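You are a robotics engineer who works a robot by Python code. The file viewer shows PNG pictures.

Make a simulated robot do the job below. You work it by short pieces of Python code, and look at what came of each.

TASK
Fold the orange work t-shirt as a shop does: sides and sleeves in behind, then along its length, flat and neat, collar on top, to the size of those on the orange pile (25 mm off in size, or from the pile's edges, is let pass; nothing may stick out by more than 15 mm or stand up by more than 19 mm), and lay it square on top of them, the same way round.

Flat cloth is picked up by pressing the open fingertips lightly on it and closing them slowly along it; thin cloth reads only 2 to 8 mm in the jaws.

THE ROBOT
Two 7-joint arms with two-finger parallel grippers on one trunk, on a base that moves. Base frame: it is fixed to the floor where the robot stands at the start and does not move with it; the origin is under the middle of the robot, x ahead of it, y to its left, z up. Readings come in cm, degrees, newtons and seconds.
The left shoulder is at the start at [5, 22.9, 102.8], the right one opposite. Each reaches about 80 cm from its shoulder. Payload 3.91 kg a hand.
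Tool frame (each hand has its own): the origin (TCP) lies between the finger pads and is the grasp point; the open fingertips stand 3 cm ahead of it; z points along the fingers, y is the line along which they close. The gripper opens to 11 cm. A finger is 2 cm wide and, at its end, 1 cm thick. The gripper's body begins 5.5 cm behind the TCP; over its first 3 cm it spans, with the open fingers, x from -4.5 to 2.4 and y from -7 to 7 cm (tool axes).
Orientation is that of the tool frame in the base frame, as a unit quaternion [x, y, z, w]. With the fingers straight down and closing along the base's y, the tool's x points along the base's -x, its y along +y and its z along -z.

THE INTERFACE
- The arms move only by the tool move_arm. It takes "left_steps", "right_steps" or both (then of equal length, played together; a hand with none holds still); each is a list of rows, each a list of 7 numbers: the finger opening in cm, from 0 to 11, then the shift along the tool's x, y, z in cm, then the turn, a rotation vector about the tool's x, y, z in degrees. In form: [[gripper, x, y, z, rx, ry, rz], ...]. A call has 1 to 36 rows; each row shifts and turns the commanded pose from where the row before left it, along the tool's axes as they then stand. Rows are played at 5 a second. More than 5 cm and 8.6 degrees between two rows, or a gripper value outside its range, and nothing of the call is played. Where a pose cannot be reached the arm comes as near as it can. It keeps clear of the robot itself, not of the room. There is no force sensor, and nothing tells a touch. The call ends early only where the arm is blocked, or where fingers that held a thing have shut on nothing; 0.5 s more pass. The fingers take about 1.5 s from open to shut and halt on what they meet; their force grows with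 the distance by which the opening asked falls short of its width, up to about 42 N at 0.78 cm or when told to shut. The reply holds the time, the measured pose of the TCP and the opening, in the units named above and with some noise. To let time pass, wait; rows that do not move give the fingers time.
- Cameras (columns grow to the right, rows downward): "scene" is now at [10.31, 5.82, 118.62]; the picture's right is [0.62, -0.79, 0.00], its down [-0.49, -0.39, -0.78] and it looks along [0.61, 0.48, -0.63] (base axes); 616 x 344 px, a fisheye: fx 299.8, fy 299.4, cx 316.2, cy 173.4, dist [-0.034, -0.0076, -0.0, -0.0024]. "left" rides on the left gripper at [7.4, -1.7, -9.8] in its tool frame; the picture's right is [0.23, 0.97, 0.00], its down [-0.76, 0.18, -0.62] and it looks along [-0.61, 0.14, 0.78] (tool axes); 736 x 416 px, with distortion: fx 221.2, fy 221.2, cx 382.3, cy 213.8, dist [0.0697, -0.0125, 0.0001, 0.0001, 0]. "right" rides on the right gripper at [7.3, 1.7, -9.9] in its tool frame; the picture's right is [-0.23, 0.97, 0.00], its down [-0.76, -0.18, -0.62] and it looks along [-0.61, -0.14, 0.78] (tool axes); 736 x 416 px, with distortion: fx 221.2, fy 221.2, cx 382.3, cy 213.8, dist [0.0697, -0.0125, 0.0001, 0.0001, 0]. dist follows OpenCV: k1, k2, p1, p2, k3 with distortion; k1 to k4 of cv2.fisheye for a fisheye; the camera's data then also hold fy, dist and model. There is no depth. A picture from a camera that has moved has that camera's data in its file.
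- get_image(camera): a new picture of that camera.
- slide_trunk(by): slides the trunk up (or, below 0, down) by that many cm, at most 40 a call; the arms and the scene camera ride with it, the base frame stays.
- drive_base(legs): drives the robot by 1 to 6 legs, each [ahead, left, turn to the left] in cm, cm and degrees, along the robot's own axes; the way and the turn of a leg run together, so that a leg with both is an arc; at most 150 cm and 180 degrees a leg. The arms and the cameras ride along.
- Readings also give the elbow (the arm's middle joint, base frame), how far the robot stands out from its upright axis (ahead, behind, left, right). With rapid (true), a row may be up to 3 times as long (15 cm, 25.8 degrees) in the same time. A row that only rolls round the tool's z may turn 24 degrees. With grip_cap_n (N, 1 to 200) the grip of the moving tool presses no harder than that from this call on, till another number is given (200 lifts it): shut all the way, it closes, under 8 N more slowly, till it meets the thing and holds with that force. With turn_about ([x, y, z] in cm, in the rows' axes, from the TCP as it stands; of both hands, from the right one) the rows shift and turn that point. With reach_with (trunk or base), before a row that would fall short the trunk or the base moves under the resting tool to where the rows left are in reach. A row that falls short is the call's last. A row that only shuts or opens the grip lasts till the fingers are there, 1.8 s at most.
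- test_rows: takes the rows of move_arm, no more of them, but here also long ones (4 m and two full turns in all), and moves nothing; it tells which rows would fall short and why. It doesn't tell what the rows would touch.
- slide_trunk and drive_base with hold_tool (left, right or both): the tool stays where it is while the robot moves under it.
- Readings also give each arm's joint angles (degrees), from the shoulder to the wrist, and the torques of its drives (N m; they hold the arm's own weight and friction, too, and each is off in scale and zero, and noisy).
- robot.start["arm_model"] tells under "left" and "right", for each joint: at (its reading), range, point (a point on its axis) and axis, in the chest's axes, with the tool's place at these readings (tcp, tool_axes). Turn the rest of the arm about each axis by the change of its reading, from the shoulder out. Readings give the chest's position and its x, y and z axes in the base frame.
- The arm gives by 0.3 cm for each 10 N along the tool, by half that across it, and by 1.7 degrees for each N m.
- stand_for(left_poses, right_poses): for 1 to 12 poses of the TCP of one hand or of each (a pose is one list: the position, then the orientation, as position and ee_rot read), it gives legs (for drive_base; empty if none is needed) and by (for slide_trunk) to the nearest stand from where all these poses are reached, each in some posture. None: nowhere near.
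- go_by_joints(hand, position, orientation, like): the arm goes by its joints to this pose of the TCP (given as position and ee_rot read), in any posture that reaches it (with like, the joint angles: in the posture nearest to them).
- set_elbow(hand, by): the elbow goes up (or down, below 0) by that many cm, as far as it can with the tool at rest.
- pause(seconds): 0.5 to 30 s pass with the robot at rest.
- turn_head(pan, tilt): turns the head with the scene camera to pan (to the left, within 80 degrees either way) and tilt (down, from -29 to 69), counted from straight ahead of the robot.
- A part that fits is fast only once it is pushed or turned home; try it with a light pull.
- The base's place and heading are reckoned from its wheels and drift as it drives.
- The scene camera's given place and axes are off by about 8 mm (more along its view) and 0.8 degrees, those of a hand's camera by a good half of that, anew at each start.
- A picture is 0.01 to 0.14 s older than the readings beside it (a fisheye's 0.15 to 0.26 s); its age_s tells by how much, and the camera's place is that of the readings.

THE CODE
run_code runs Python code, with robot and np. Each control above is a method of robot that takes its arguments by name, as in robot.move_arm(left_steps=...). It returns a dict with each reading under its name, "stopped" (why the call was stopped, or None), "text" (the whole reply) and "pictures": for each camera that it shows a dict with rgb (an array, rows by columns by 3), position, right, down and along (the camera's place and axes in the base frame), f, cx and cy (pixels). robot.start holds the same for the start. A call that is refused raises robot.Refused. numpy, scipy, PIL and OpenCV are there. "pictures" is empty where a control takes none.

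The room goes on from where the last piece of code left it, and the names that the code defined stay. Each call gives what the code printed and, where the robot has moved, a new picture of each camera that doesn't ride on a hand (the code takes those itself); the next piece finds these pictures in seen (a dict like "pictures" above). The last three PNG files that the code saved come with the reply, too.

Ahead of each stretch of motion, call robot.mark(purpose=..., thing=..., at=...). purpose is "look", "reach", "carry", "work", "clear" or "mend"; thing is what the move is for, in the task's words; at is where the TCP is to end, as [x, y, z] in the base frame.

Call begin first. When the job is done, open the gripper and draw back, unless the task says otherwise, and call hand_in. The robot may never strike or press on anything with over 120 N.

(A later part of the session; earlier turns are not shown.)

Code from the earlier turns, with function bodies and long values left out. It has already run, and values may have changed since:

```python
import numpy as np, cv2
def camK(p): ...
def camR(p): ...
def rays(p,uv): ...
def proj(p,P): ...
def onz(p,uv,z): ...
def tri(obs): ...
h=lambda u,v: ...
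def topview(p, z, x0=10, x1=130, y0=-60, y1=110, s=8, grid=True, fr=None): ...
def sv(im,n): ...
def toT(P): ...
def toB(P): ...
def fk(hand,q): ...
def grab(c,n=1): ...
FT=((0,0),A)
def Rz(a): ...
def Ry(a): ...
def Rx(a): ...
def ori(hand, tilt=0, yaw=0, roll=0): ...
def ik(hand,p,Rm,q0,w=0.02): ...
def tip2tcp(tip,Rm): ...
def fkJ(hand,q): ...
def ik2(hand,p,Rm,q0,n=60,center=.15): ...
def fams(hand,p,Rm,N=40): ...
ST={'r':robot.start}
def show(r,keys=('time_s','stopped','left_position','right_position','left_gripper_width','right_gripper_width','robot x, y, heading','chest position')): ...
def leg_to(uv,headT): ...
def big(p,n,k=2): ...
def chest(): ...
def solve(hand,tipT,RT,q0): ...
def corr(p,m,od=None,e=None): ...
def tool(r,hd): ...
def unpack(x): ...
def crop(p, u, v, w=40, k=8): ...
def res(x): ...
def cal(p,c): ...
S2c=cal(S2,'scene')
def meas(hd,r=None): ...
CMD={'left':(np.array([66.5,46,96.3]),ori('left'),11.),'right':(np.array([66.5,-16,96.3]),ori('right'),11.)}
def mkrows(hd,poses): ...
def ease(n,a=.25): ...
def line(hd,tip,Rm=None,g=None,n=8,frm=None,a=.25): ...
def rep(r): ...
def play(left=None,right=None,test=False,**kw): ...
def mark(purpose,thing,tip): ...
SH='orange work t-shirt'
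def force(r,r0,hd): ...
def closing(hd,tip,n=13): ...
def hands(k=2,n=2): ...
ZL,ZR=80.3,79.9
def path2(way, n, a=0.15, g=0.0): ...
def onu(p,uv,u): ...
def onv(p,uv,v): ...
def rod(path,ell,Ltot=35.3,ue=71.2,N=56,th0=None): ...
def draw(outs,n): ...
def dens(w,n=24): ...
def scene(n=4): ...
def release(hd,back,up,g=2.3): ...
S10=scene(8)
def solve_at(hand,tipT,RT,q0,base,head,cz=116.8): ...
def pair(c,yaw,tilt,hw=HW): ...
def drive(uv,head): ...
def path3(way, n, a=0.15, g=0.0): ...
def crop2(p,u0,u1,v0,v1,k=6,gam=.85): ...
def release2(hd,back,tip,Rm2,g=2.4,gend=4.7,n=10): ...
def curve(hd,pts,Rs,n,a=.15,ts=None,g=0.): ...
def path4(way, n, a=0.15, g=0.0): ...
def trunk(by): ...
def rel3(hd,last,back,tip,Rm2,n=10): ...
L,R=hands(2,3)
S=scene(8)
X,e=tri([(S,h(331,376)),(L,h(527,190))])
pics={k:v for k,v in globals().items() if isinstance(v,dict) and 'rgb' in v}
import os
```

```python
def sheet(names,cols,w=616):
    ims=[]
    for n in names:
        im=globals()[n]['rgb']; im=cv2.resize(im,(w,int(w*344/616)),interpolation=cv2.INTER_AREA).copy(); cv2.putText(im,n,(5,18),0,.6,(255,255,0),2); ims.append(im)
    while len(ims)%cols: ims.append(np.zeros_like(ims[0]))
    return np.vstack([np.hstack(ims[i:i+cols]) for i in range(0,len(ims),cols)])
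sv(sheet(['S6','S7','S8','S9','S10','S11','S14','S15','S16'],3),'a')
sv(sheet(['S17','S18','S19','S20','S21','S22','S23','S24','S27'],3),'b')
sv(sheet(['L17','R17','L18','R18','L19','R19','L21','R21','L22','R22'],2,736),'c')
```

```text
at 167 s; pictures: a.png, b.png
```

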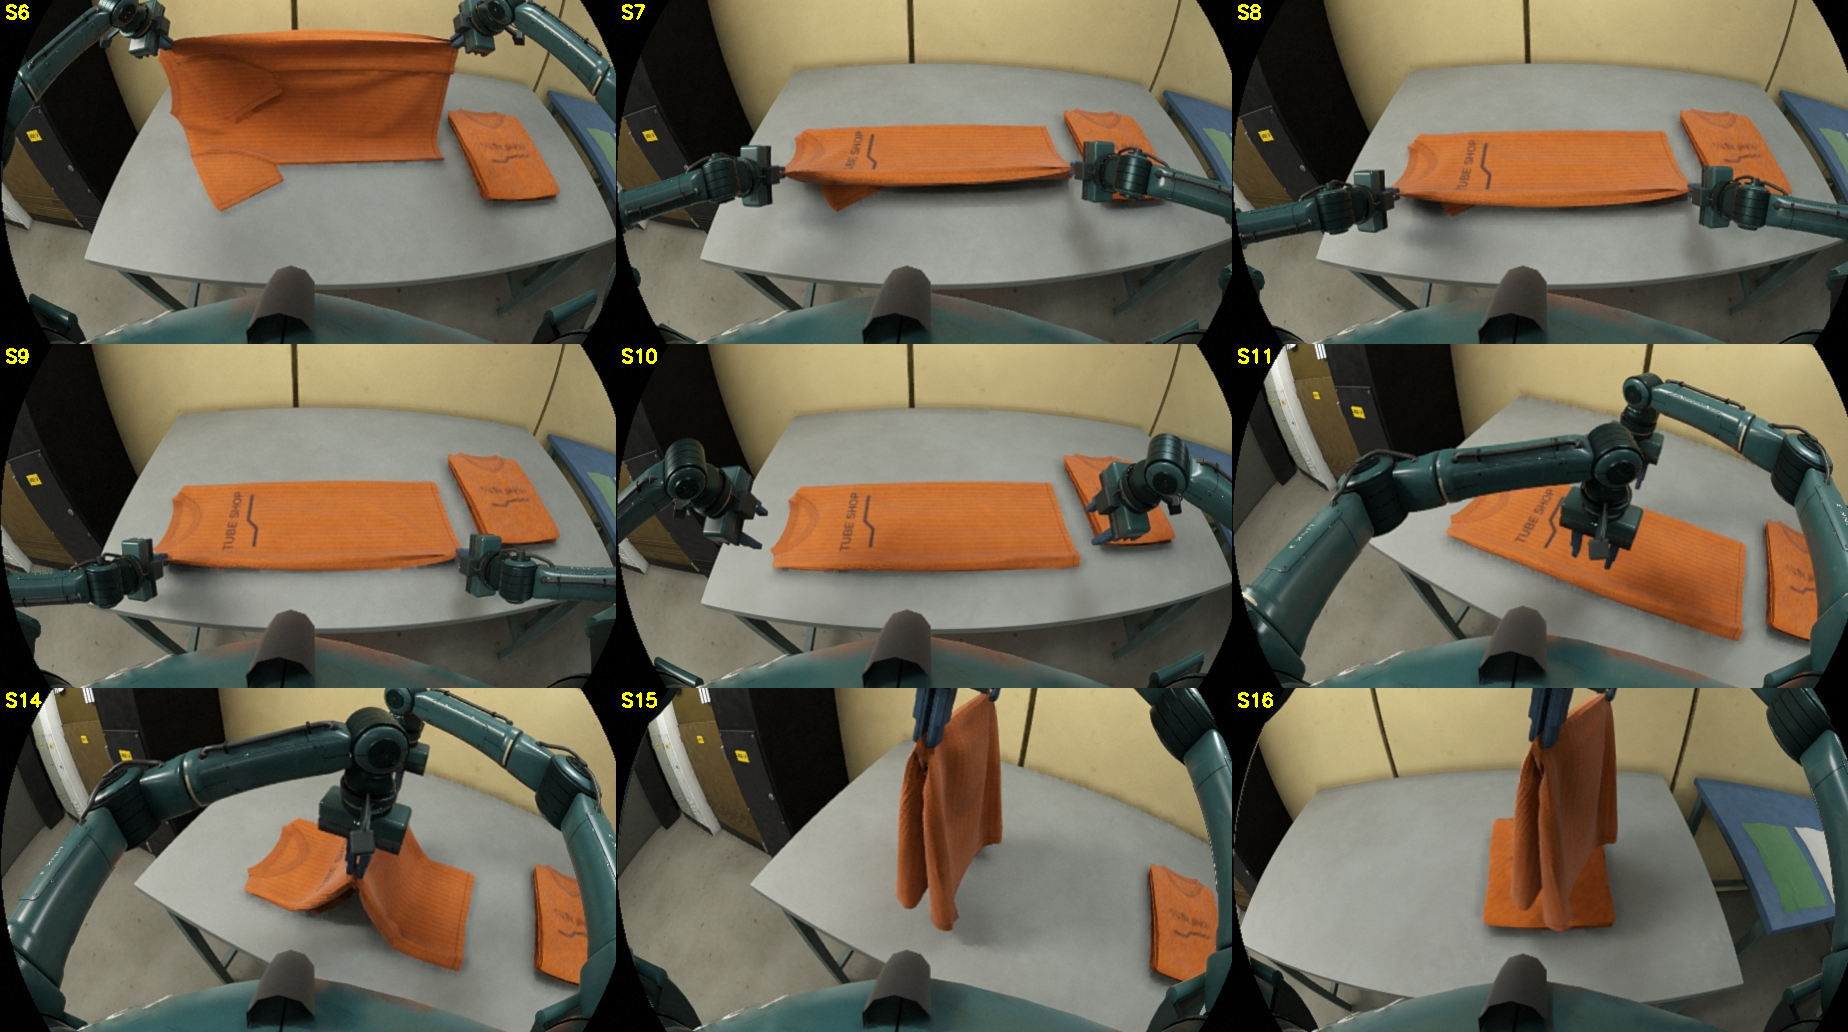

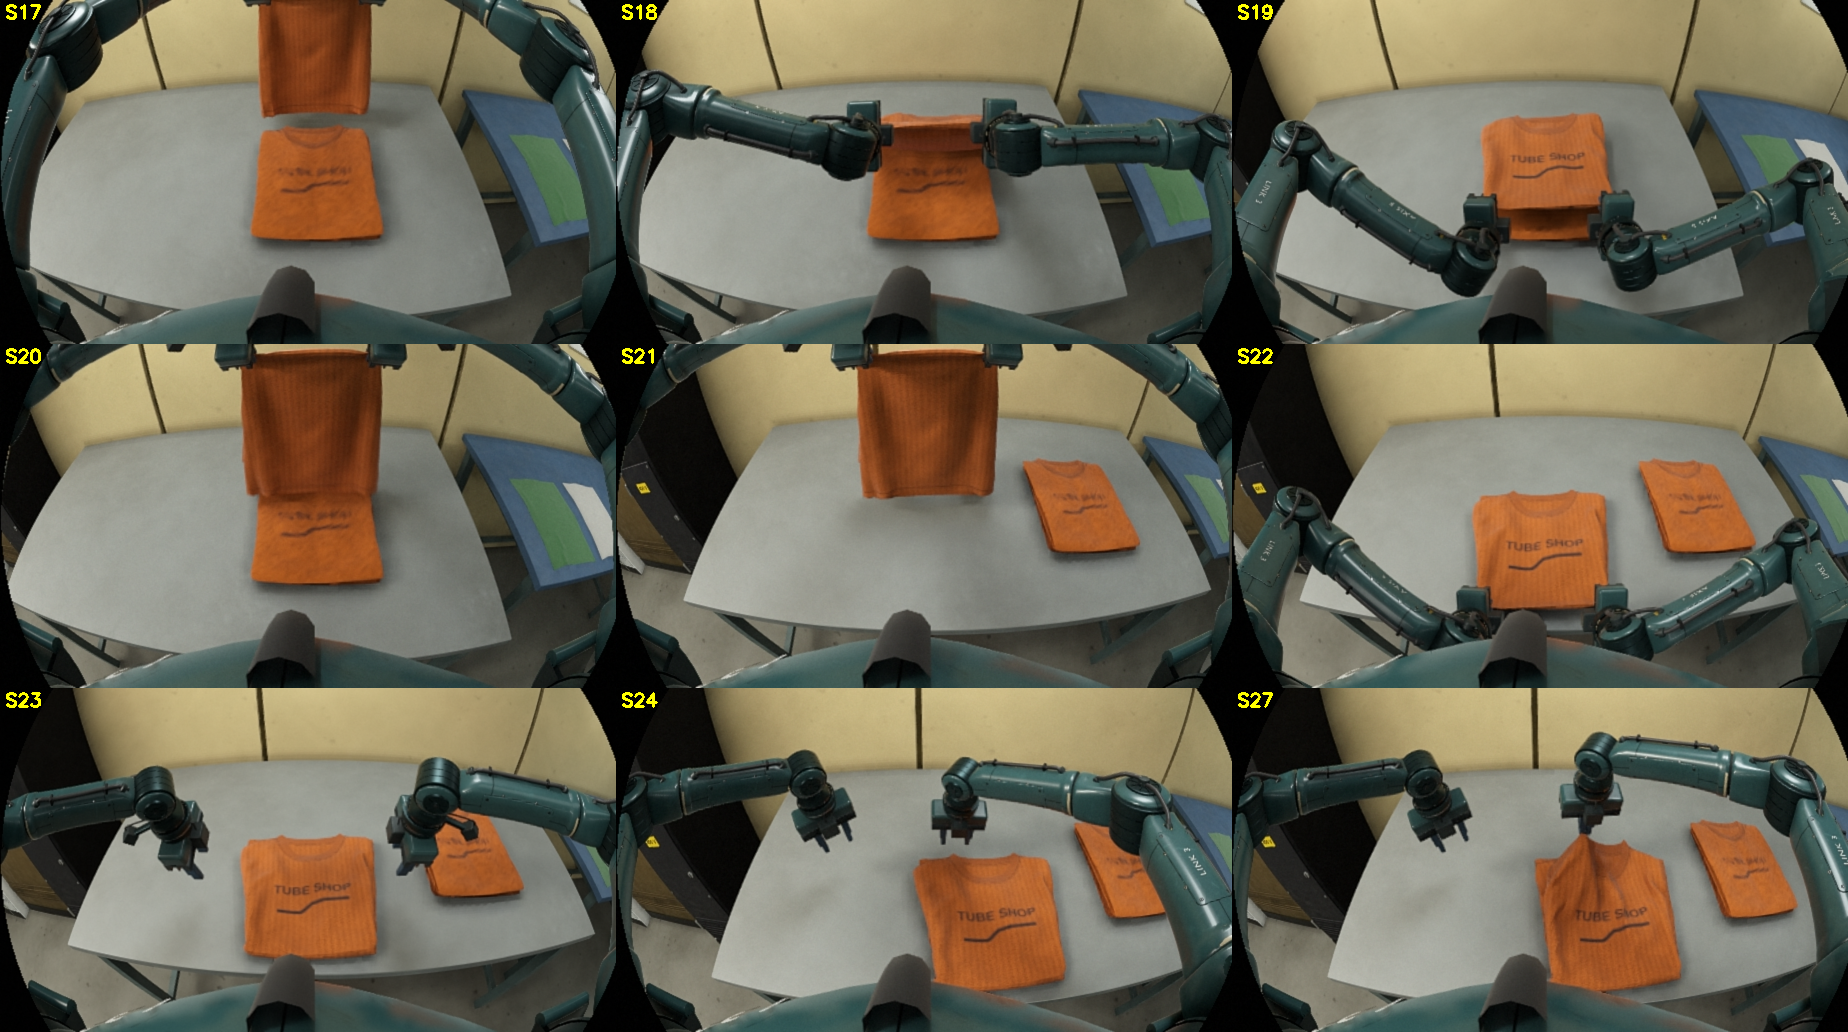

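```python
import time
sv(topview(S10,81,45,90,-30,60,s=15,fr=FT),'a')
sv(topview(S2c,80.4,40,125,-30,60,s=12,fr=FT),'b')
sv(topview(S,80.5,50,105,-30,60,s=15,fr=FT),'c')
```

```text
at 167 s; pictures: a.png, b.png, c.png
```

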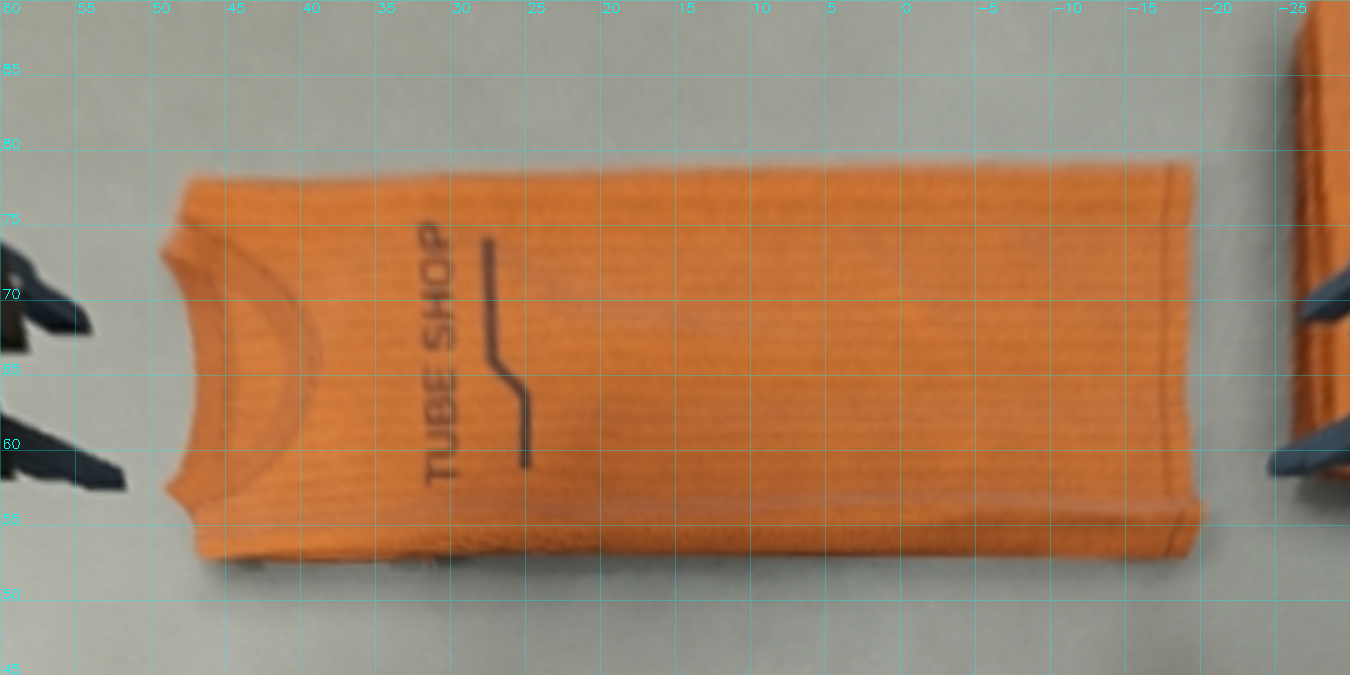

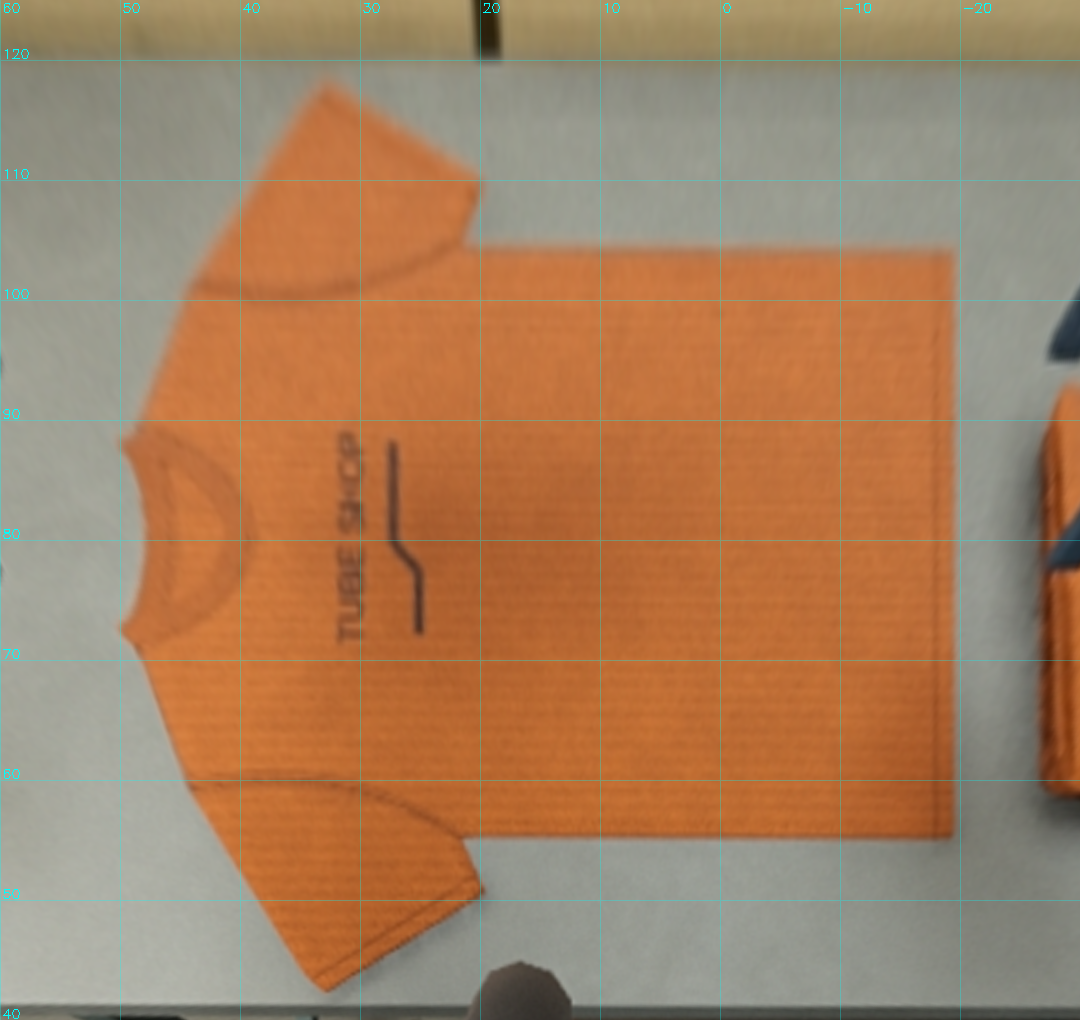

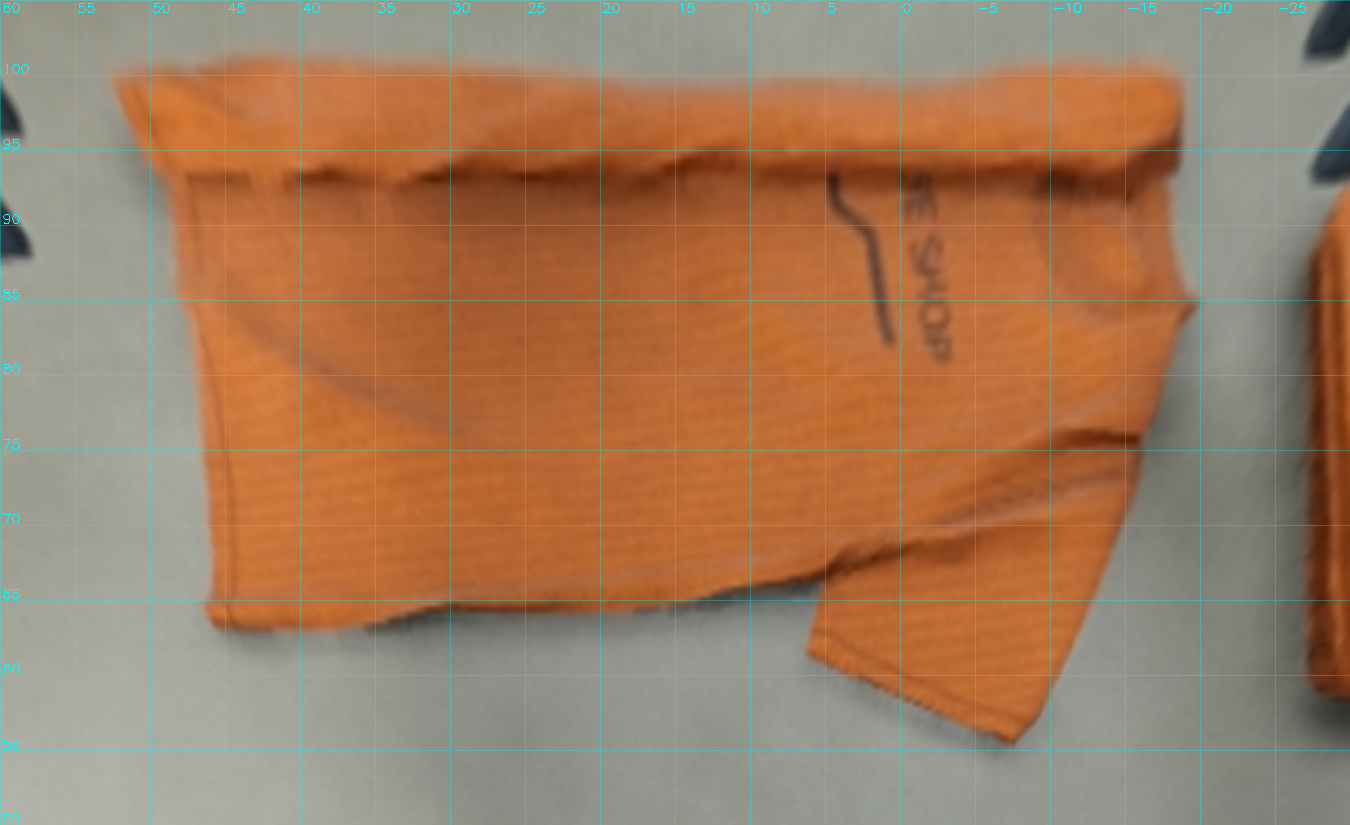

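```python
PL=np.array([74.95,44.3,ZL]); PR=np.array([79.15,-15.6,ZR])
r0=ST['r']
mark('reach',SH,PR)
pl=curve('left',[PL+[0,.5,5],PL],[ori('left',0,4)]*2,11,a=.3,ts=[0,.55,1],g=4.2)
pr=curve('right',[PR+[0,-.3,5],PR],[ori('right',0,4)]*2,11,a=.3,ts=[0,.55,1],g=3.9)
r=play(pl,pr)
print(force(r,r0,'left'),force(r,r0,'right'))
L33,R33=hands(2,2)
```

```text
t 169.7 stopped None chest z 111.19
  left tip [75.01 44.44 80.54] err [0.06 0.14 0.24] rot [ 0.1 -0.3 -0.2] g 4.16 q [92, 35, -112, 62, 101, -72, -62] tq [13.43, -1.36, 4.23, -2.09, 0.02, 0.23, -0.03]
  right tip [ 79.47 -15.51  80.1 ] err [0.32 0.09 0.2 ] rot [-0.1 -0.4  0.4] g 3.93 q [87, 27, -109, 41, 104, -75, -82] tq [13.34, -0.18, 2.89, -1.51, -0.12, 0.03, 0.06]
[-0.95  0.99 -4.13] [-0.56 -0.8  -3.38]
at 170 s; pictures: scene, l.png, r.png
```

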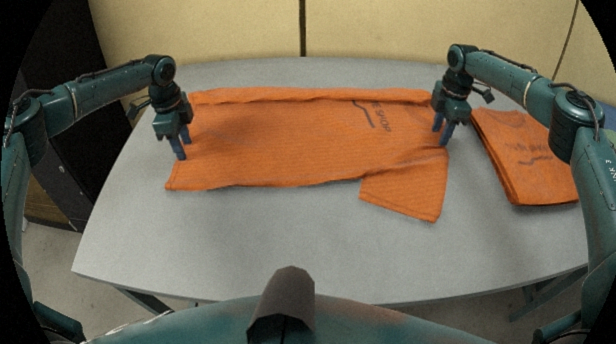

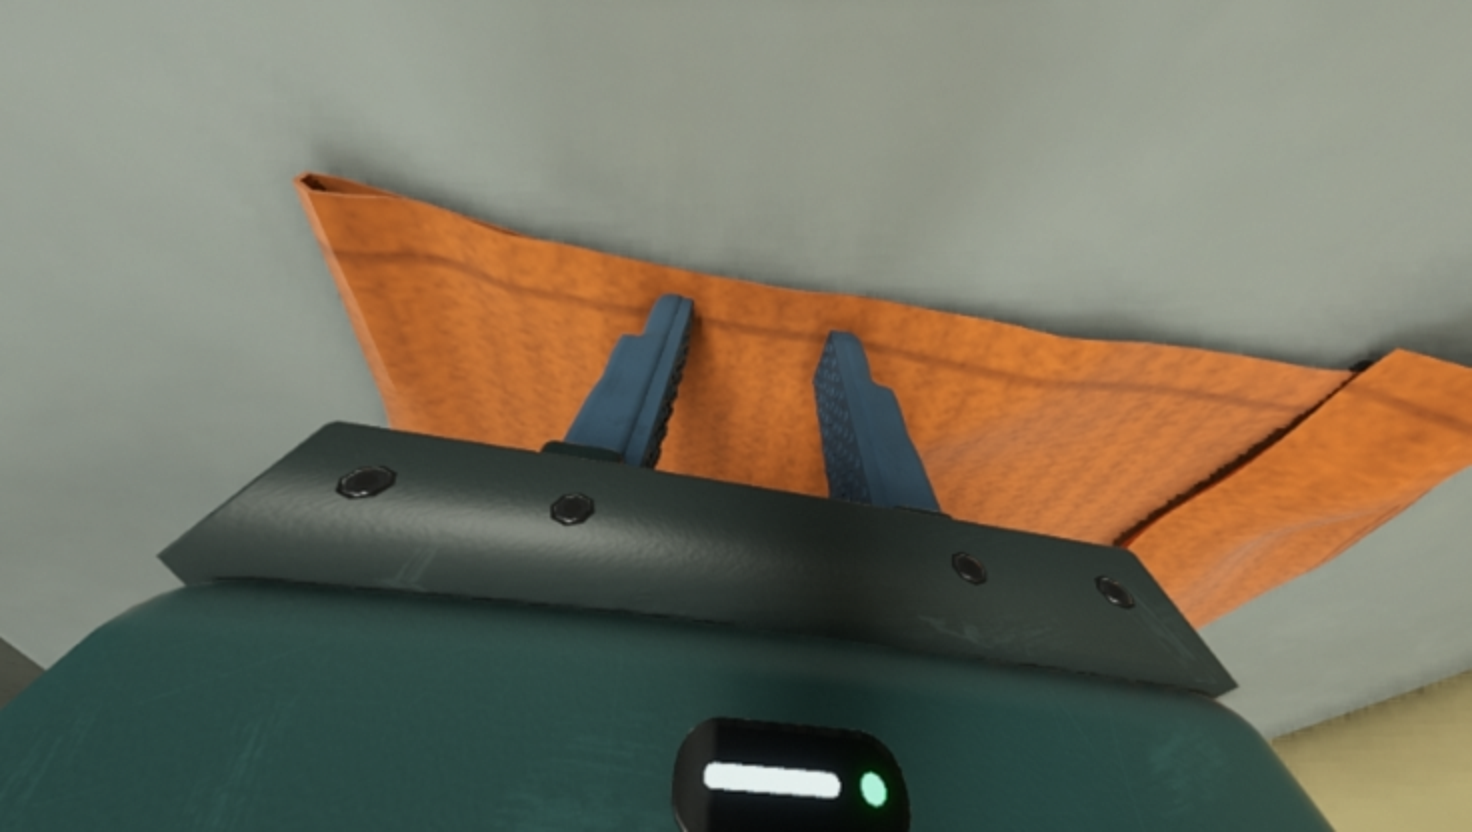

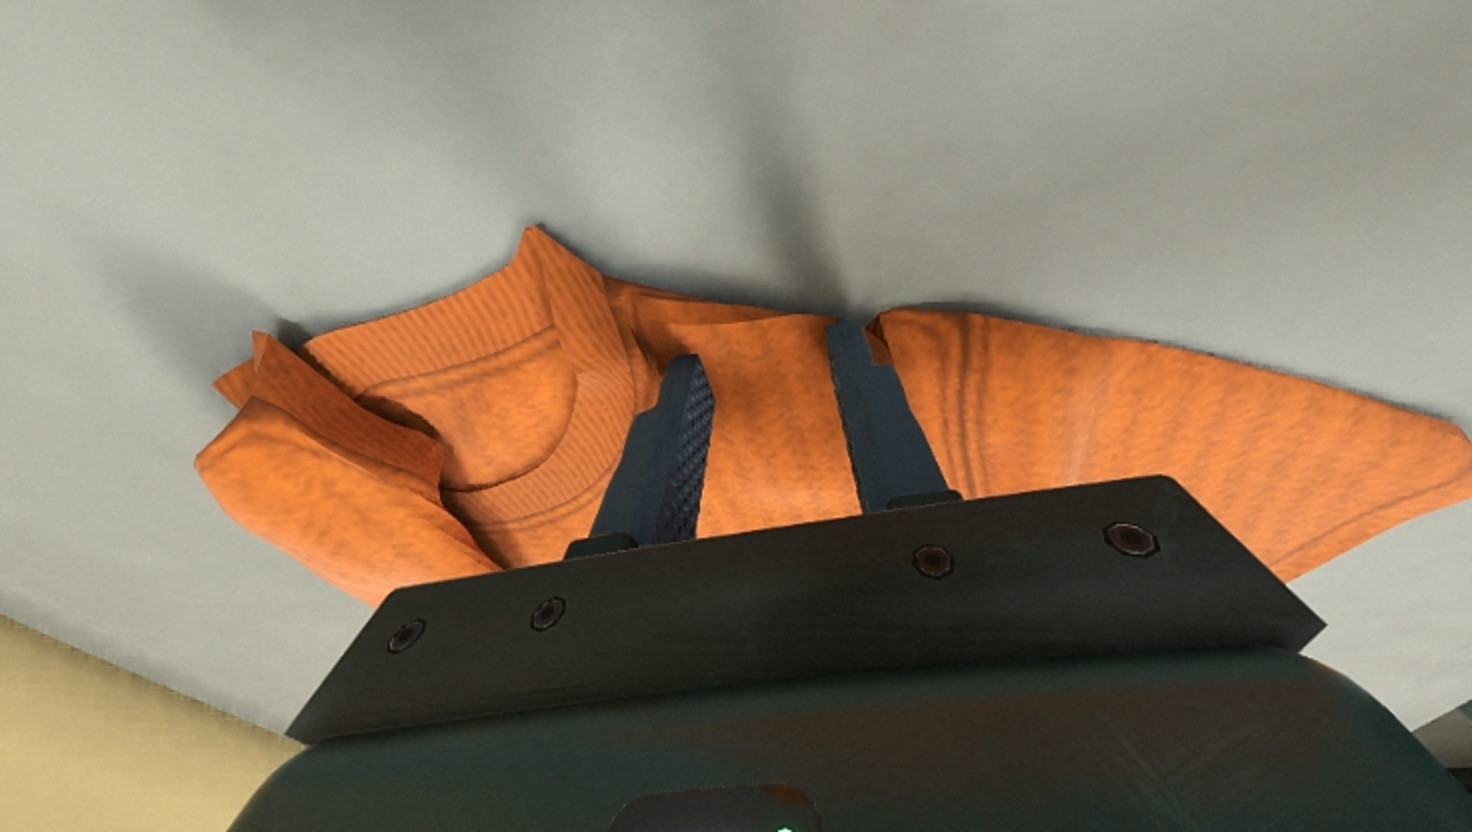

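```python
R33=cal(grab('right',6),'right'); sv(crop2(R33,560,1000,230,450,k=7,gam=.9),'r')
sv(topview(R33,80.6,68,92,-24,-8,s=45,fr=FT),'t')
```

```text
at 170 s; pictures: r.png, t.png
```

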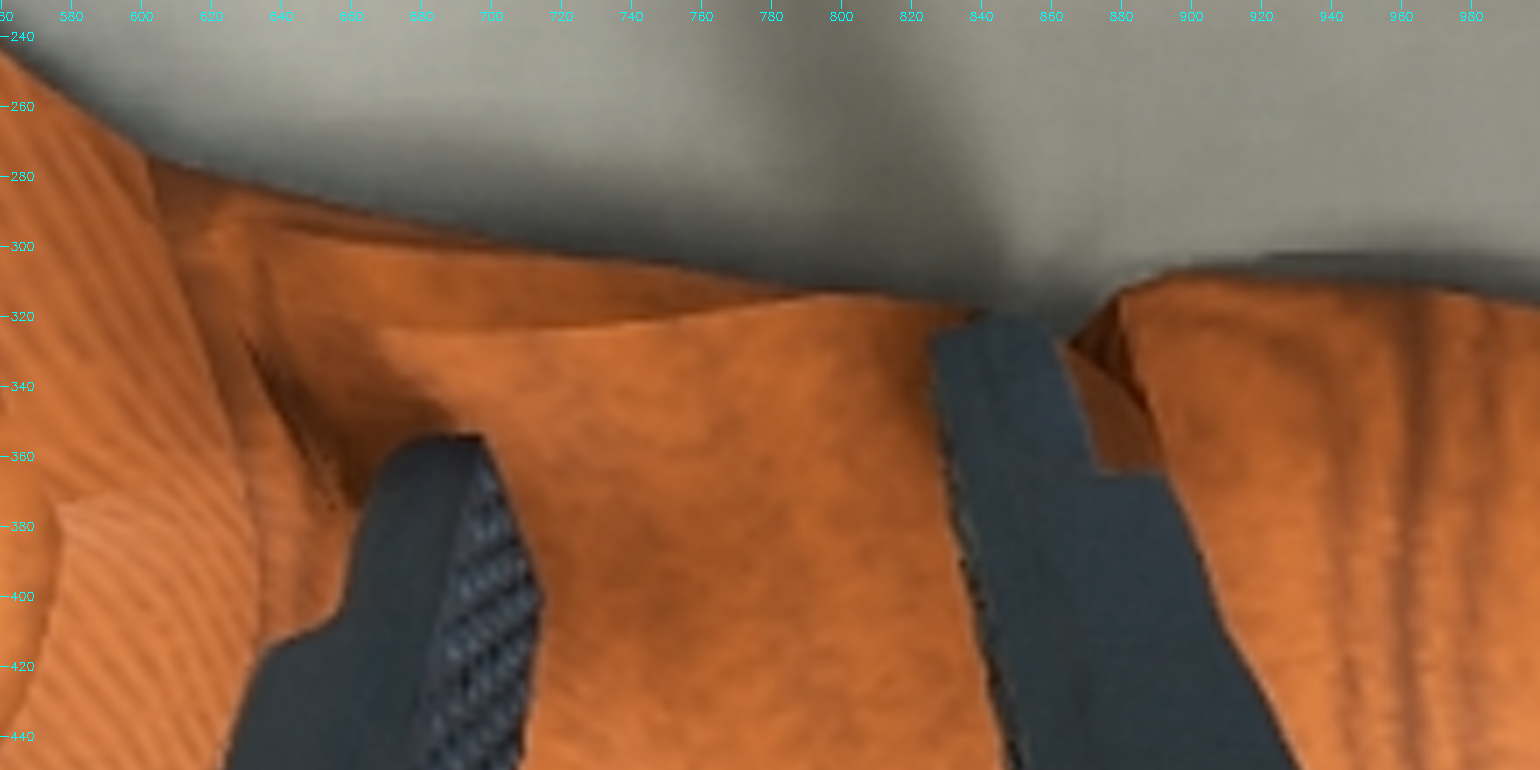

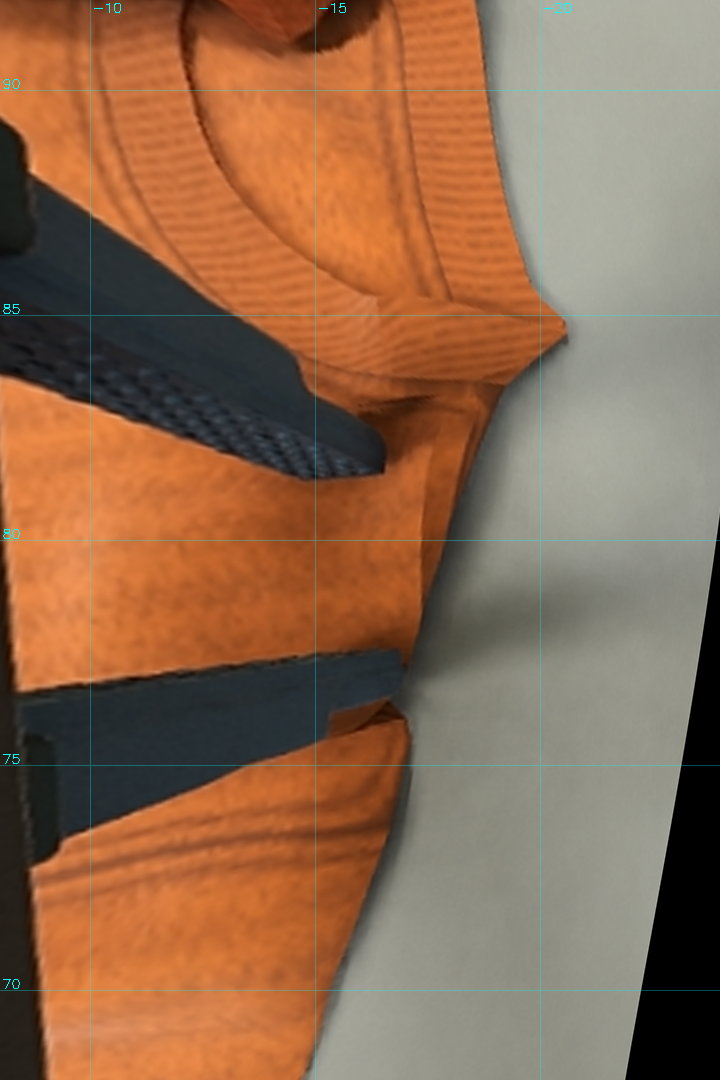

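```python
PR=np.array([78.85,-13.6,ZR-.05]); PL2=PL+[0,0,-.05]
mark('reach',SH,PR)
t0,Rm,g=CMD['right']
pre=[(t0+[0,.2,1.0],Rm,g),((t0+PR)/2+[0,0,1.5],Rm,g),(PR+[0,-.1,1.0],Rm,g),(PR+[0,0,.2],Rm,g)]
pr=pre+closing('right',PR,11); pl=[CMD['left']]*4+closing('left',PL2,11)
r=play(pl,pr)
print(force(r,r0,'left'),force(r,r0,'right'))
L34,R34=hands(2,2)
```

```text
t 175.7 stopped None chest z 111.1
  left tip [75.08 44.33 80.52] err [0.13 0.03 0.27] rot [-0.1 -0.5 -0.4] g 0.29 q [92, 35, -113, 62, 102, -72, -62] tq [13.65, -0.7, 3.66, -1.52, 0.08, 0.24, 0.01]
  right tip [ 79.17 -13.47  80.11] err [0.32 0.13 0.26] rot [-0.3 -0.5  0.4] g 0.27 q [89, 26, -112, 44, 105, -74, -78] tq [13.37, -0.07, 2.34, -1.59, -0.09, -0.07, 0.08]
[-3.28  1.68 -2.91] [-1.04 -1.24 -3.33]
at 176 s; pictures: scene, l.png, r.png
```

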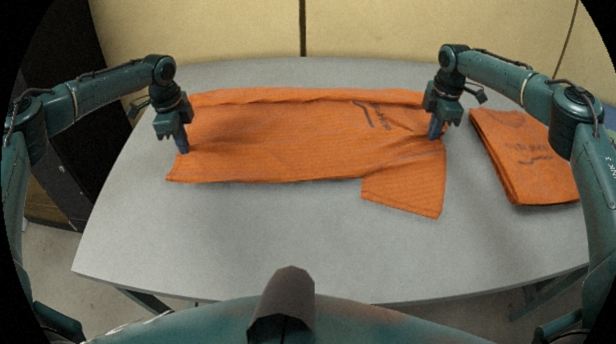

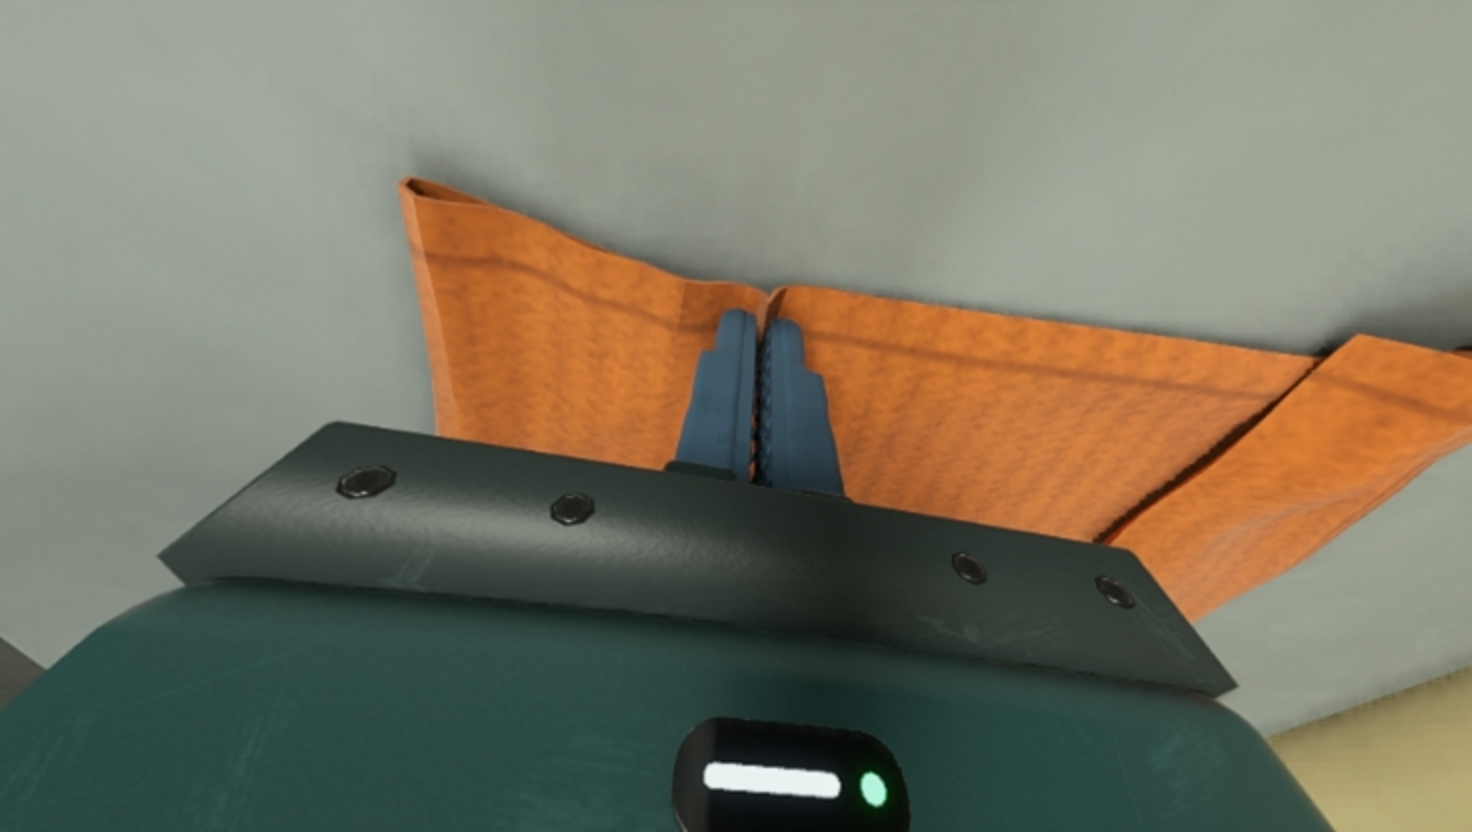

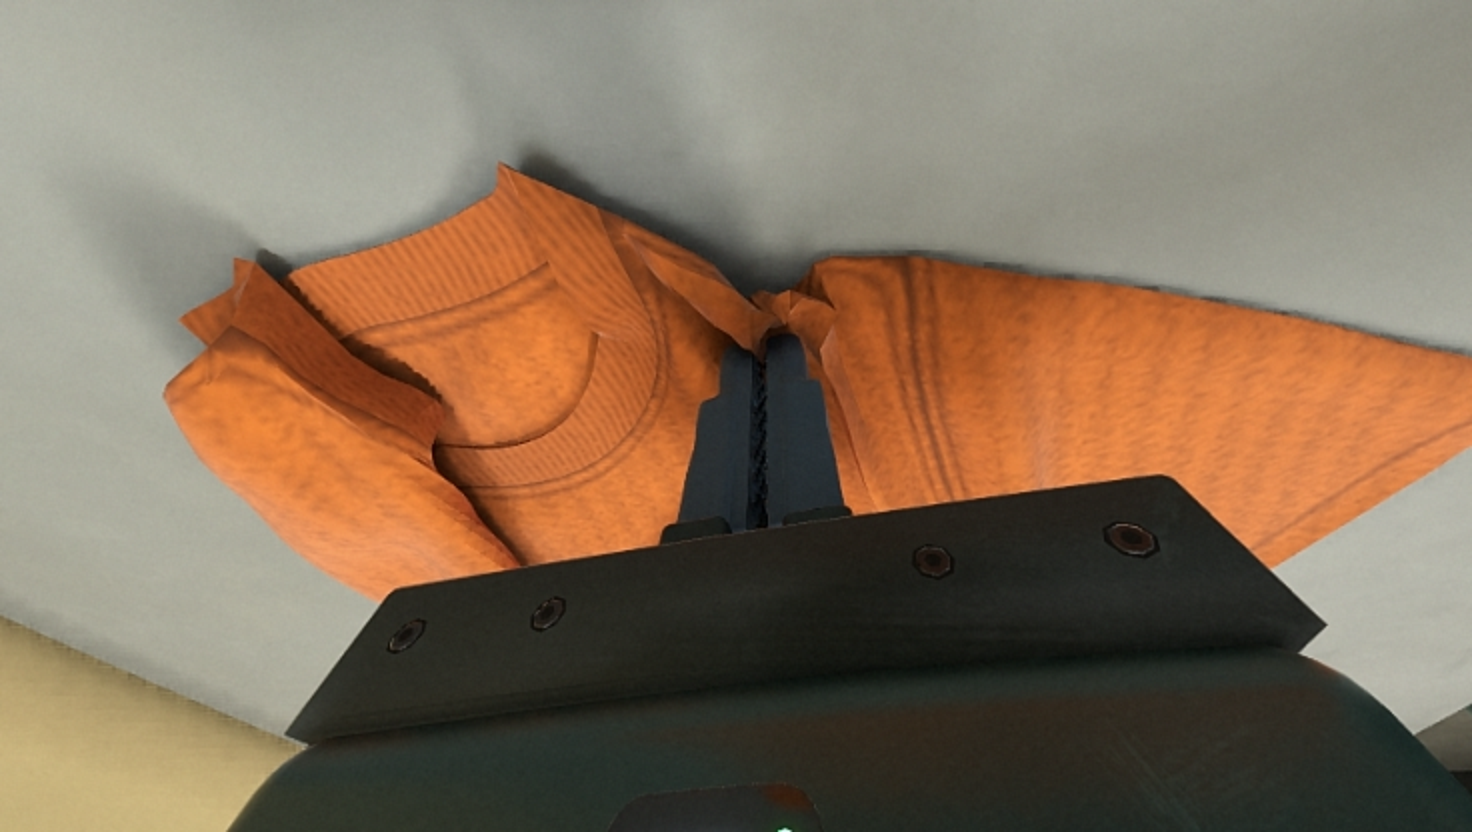

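```python
def pathS(way,n,a=.15,g=0.,dzL=.2):
    pl,pr=path4(way,n,a,g)
    return [(t+[0,0,dzL],Rm,g) for t,Rm,g in pl],[(t-[0,0,dzL],Rm,g) for t,Rm,g in pr]
Z0=80.1
lift=[[74.95,78.85,44.3,-13.6,80.05,0],[74.6,78.2,44.6,-13.8,Z0+5,2],[72,74.3,45.2,-13.7,Z0+16,14],[66,67,45.7,-13.5,Z0+30,28],[59,59,46,-13.3,Z0+43,40],[54,54,46,-13.3,Z0+51.5,48]]
pl,pr=pathS(lift,24)
r=play(pl,pr,test=True)
for cz in (111.1,116,120):
    print(cz)
    for hd,v in (('left',46),('right',-13.3)):
        q=ST['r'][hd+'_joint angles']
        for u,H,tl in [(72,16,14),(66,30,28),(59,43,40),(54,51.5,48),(66,43,45),(83.5,29,45),(70.8,14,45),(55.4,1.7,45)]:
            o=solve_at(hd,np.array([u,v,Z0+H]),ori(hd,tl),q,(16.85,14.95),0.2,cz); q=o[0]
            print('  ',hd,u,H,np.round(o[0]).astype(int),np.round(o[1:],2) if len(o)>1 else '')
```

```text
every row is in reach
111.1
Traceback (most recent call last):
  File "code77", line 14, in <module>
    print('  ',hd,u,H,np.round(o[0]).astype(int),np.round(o[1:],2) if len(o)>1 else '')
                                                 ~~~~~~~~^^^^^^^^^
ValueError: setting an array element with a sequence. The requested array has an inhomogeneous shape after 1 dimensions. The detected shape was (3,) + inhomogeneous part.
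at 176 s; pictures: scene
```

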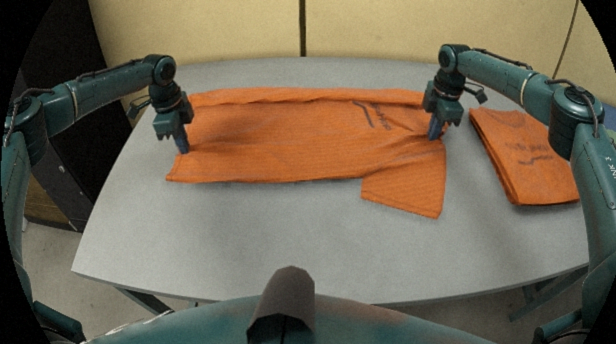

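```python
def W_(u,H,tl=45,vL=46,vR=-13.3): return [u,u,vL,vR,Z0+H,tl]
away=[W_(54,51.5,48),W_(57,49.8,48),W_(61,47.2),W_(66,43),W_(71,38.3),W_(75,35),W_(79.5,32),W_(83.5,29.1)]
back=[W_(83.5,29.1),W_(83,26.9),W_(80.9,23.9),W_(76.3,19.6),W_(70.8,14.1),W_(67.7,10.9),W_(63.7,7.3),W_(59.3,4.5),W_(55.4,1.7)]
a1=pathS(lift,12,a=.01); a2=pathS(away,10,a=.01); a3=pathS(back,12,a=.01)
r=play(a1[0]+a2[0]+a3[0],a1[1]+a2[1]+a3[1],test=True)
print(robot.start['arm_model']['left'])
for hd,v in (('left',46),('right',-13.3)):
    q=ST['r'][hd+'_joint angles']
    for u,H,tl in [(72,16,14),(66,30,28),(59,43,40),(54,51.5,48),(66,43,45),(83.5,29,45),(70.8,14,45),(55.4,1.7,45)]:
        o=solve_at(hd,np.array([u,v,Z0+H]),ori(hd,tl),q,(16.85,14.95),0.2,111.1); q=o[0]
        print('  ',hd,u,H,np.round(o[0]).astype(int),o[1:])
```

```text
every row is in reach
{'at': [-12.34, 118.38, 25.57, 91.59, 118.4, -99.3, 13.58], 'range': [[-66.0, 170.0], [-23.0, 147.0], [-147.0, 147.0], [2.0, 144.0], [-164.0, 164.0], [-115.0, 115.0], [-172.0, 172.0]], 'point': [[5.0, 16.46, 0.0], [5.0, 22.9, 0.0], [5.94, 31.08, 4.32], [10.07, 49.76, 14.75], [19.54, 49.31, 17.27], [39.1, 44.63, 20.65], [39.12, 44.62, 15.15]], 'axis': [[0.0, -1.0, 0.0], [0.9769, 0.0, -0.2137], [-0.1015, -0.8798, -0.4643], [0.252, 0.4287, -0.8676], [-0.9592, 0.2295, -0.1653], [-0.2327, -0.9726, 0.0001], [-0.0035, 0.0009, 1.0]], 'slides': [False, False, False, False, False, False, False], 'tcp': [39.17, 44.61, 1.65], 'tool_axes': [[-1.0, -0.0022, -0.0035], [-0.0022, 1.0, -0.0009], [0.0035, -0.0009, -1.0]]}
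   left 72 16 [ 106   53 -101   90   91  -80  -54] (np.float64(4.3365838954419075e-14), np.float64(34.73579319546765), array([24.36, 46.64,  5.13]))
   left 66 30 [122  64 -94 107  91 -89 -47] (np.float64(1.5761497103370562e-14), np.float64(26.15662115084885), array([18.11, 49.91,  7.94]))
   left 59 43 [138  67 -86 111  97 -99 -45] (np.float64(2.4055860086752998e-14), np.float64(15.689972439214742), array([14.4 , 50.53, 10.62]))
   left 54 51.5 [ 148   64  -81  107  100 -106  -45] (np.float64(3.0839976930268106e-14), np.float64(8.841341269979324), array([12.88, 49.87, 13.25]))
   left 66 43 [131  62 -86 104  88 -90 -48] (np.float64(2.7023553765318792e-14), np.float64(24.553441888424715), array([17.11, 49.45, 10.65]))
   left 83.5 29 [106  49 -90  82  74 -66 -55] (np.float64(2.5862498302899538e-14), np.float64(48.93035849294104), array([25.82, 45.14,  6.05]))
   left 70.8 14 [ 88  71 -91 119  51 -60 -32] (np.float64(3.4182291554540246e-14), np.float64(25.157574544661912), array([16.75, 51.65, -0.41]))
   left 55.4 1.7 [ 58  88 -95 141  10 -53  -6] (np.float64(3.0574198911526104e-14), np.float64(2.9541080781221467), array([ 7.57, 53.8 , -1.84]))
   right 72 16 [ 107   51 -102   91   91  -80  -50] (np.float64(3.9853609953803784e-14), np.float64(35.055449662576834), array([ 25.21, -45.81,   5.6 ]))
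   right 66 30 [123  61 -95 109  92 -88 -42] (np.float64(8.230783017185798e-14), np.float64(26.530463296535984), array([ 19.13, -49.1 ,   8.88]))
   right 59 43 [139  63 -87 112  98 -99 -40] (np.float64(3.11537488269363e-14), np.float64(16.27028868940606), array([ 15.19, -49.7 ,  11.94]))
   right 54 51.5 [ 149   61  -81  108  101 -106  -40] (np.float64(8.788619650797955e-14), np.float64(9.400200698771641), array([ 13.44, -48.98,  14.62]))
   right 66 43 [132  60 -87 106  88 -90 -44] (np.float64(3.0677587335892834e-14), np.float64(24.519415749513982), array([ 17.88, -48.61,  11.74]))
   right 83.5 29 [107  47 -91  83  73 -67 -50] (np.float64(1.7315164762838983e-14), np.float64(48.08074988771337), array([ 26.49, -44.36,   6.52]))
   right 70.8 14 [ 89  68 -92 120  49 -63 -27] (np.float64(7.944982872536226e-14), np.float64(23.533515170622124), array([ 18.42, -50.91,  -0.26]))
   right 55.4 1.7 [ 58  83 -96 143   8 -61  -3] (np.float64(1.175743634408798e-13), np.float64(1.0688094263431367), array([  9.94, -53.39,  -3.34]))
at 176 s; pictures: scene
```

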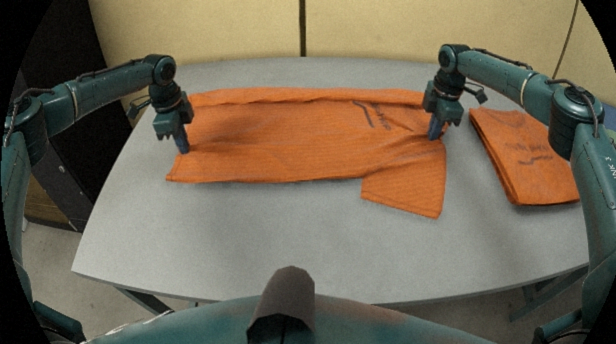

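```python
lift=[[74.95,78.85,44.3,-13.6,80.05,0],[74.7,78.3,44.6,-13.8,Z0+5,2],[72.5,74.8,45.2,-13.7,Z0+16,14],[67,68,45.7,-13.5,Z0+30,28],[60.5,60.5,46,-13.3,Z0+43,40],[56,56,46,-13.3,Z0+51.5,48]]
pl,pr=pathS(lift,28,a=.2)
mark('work',SH,pr[-1][0])
r=play(pl,pr)
L35,R35=hands(2,2); S35=scene(3); big(S35,'s',2)
```

```text
t 181.9 stopped None chest z 111.13
  left tip [ 55.97  46.1  131.61] err [-0.03  0.1  -0.19] rot [-0.  -0.  -0.4] g 0.27 q [153, 63, -90, 105, 101, -100, -48] tq [6.6, -6.45, 3.85, -3.67, -0.62, 0.74, 0.02]
  right tip [ 56.08 -13.01 131.2 ] err [ 0.08  0.29 -0.2 ] rot [-0.2 -0.   0.3] g 0.25 q [154, 60, -91, 107, 101, -100, -42] tq [5.56, -5.7, 3.21, -3.86, -0.82, 0.35, 0.08]
at 183 s; pictures: scene, l.png, r.png, s.png
```

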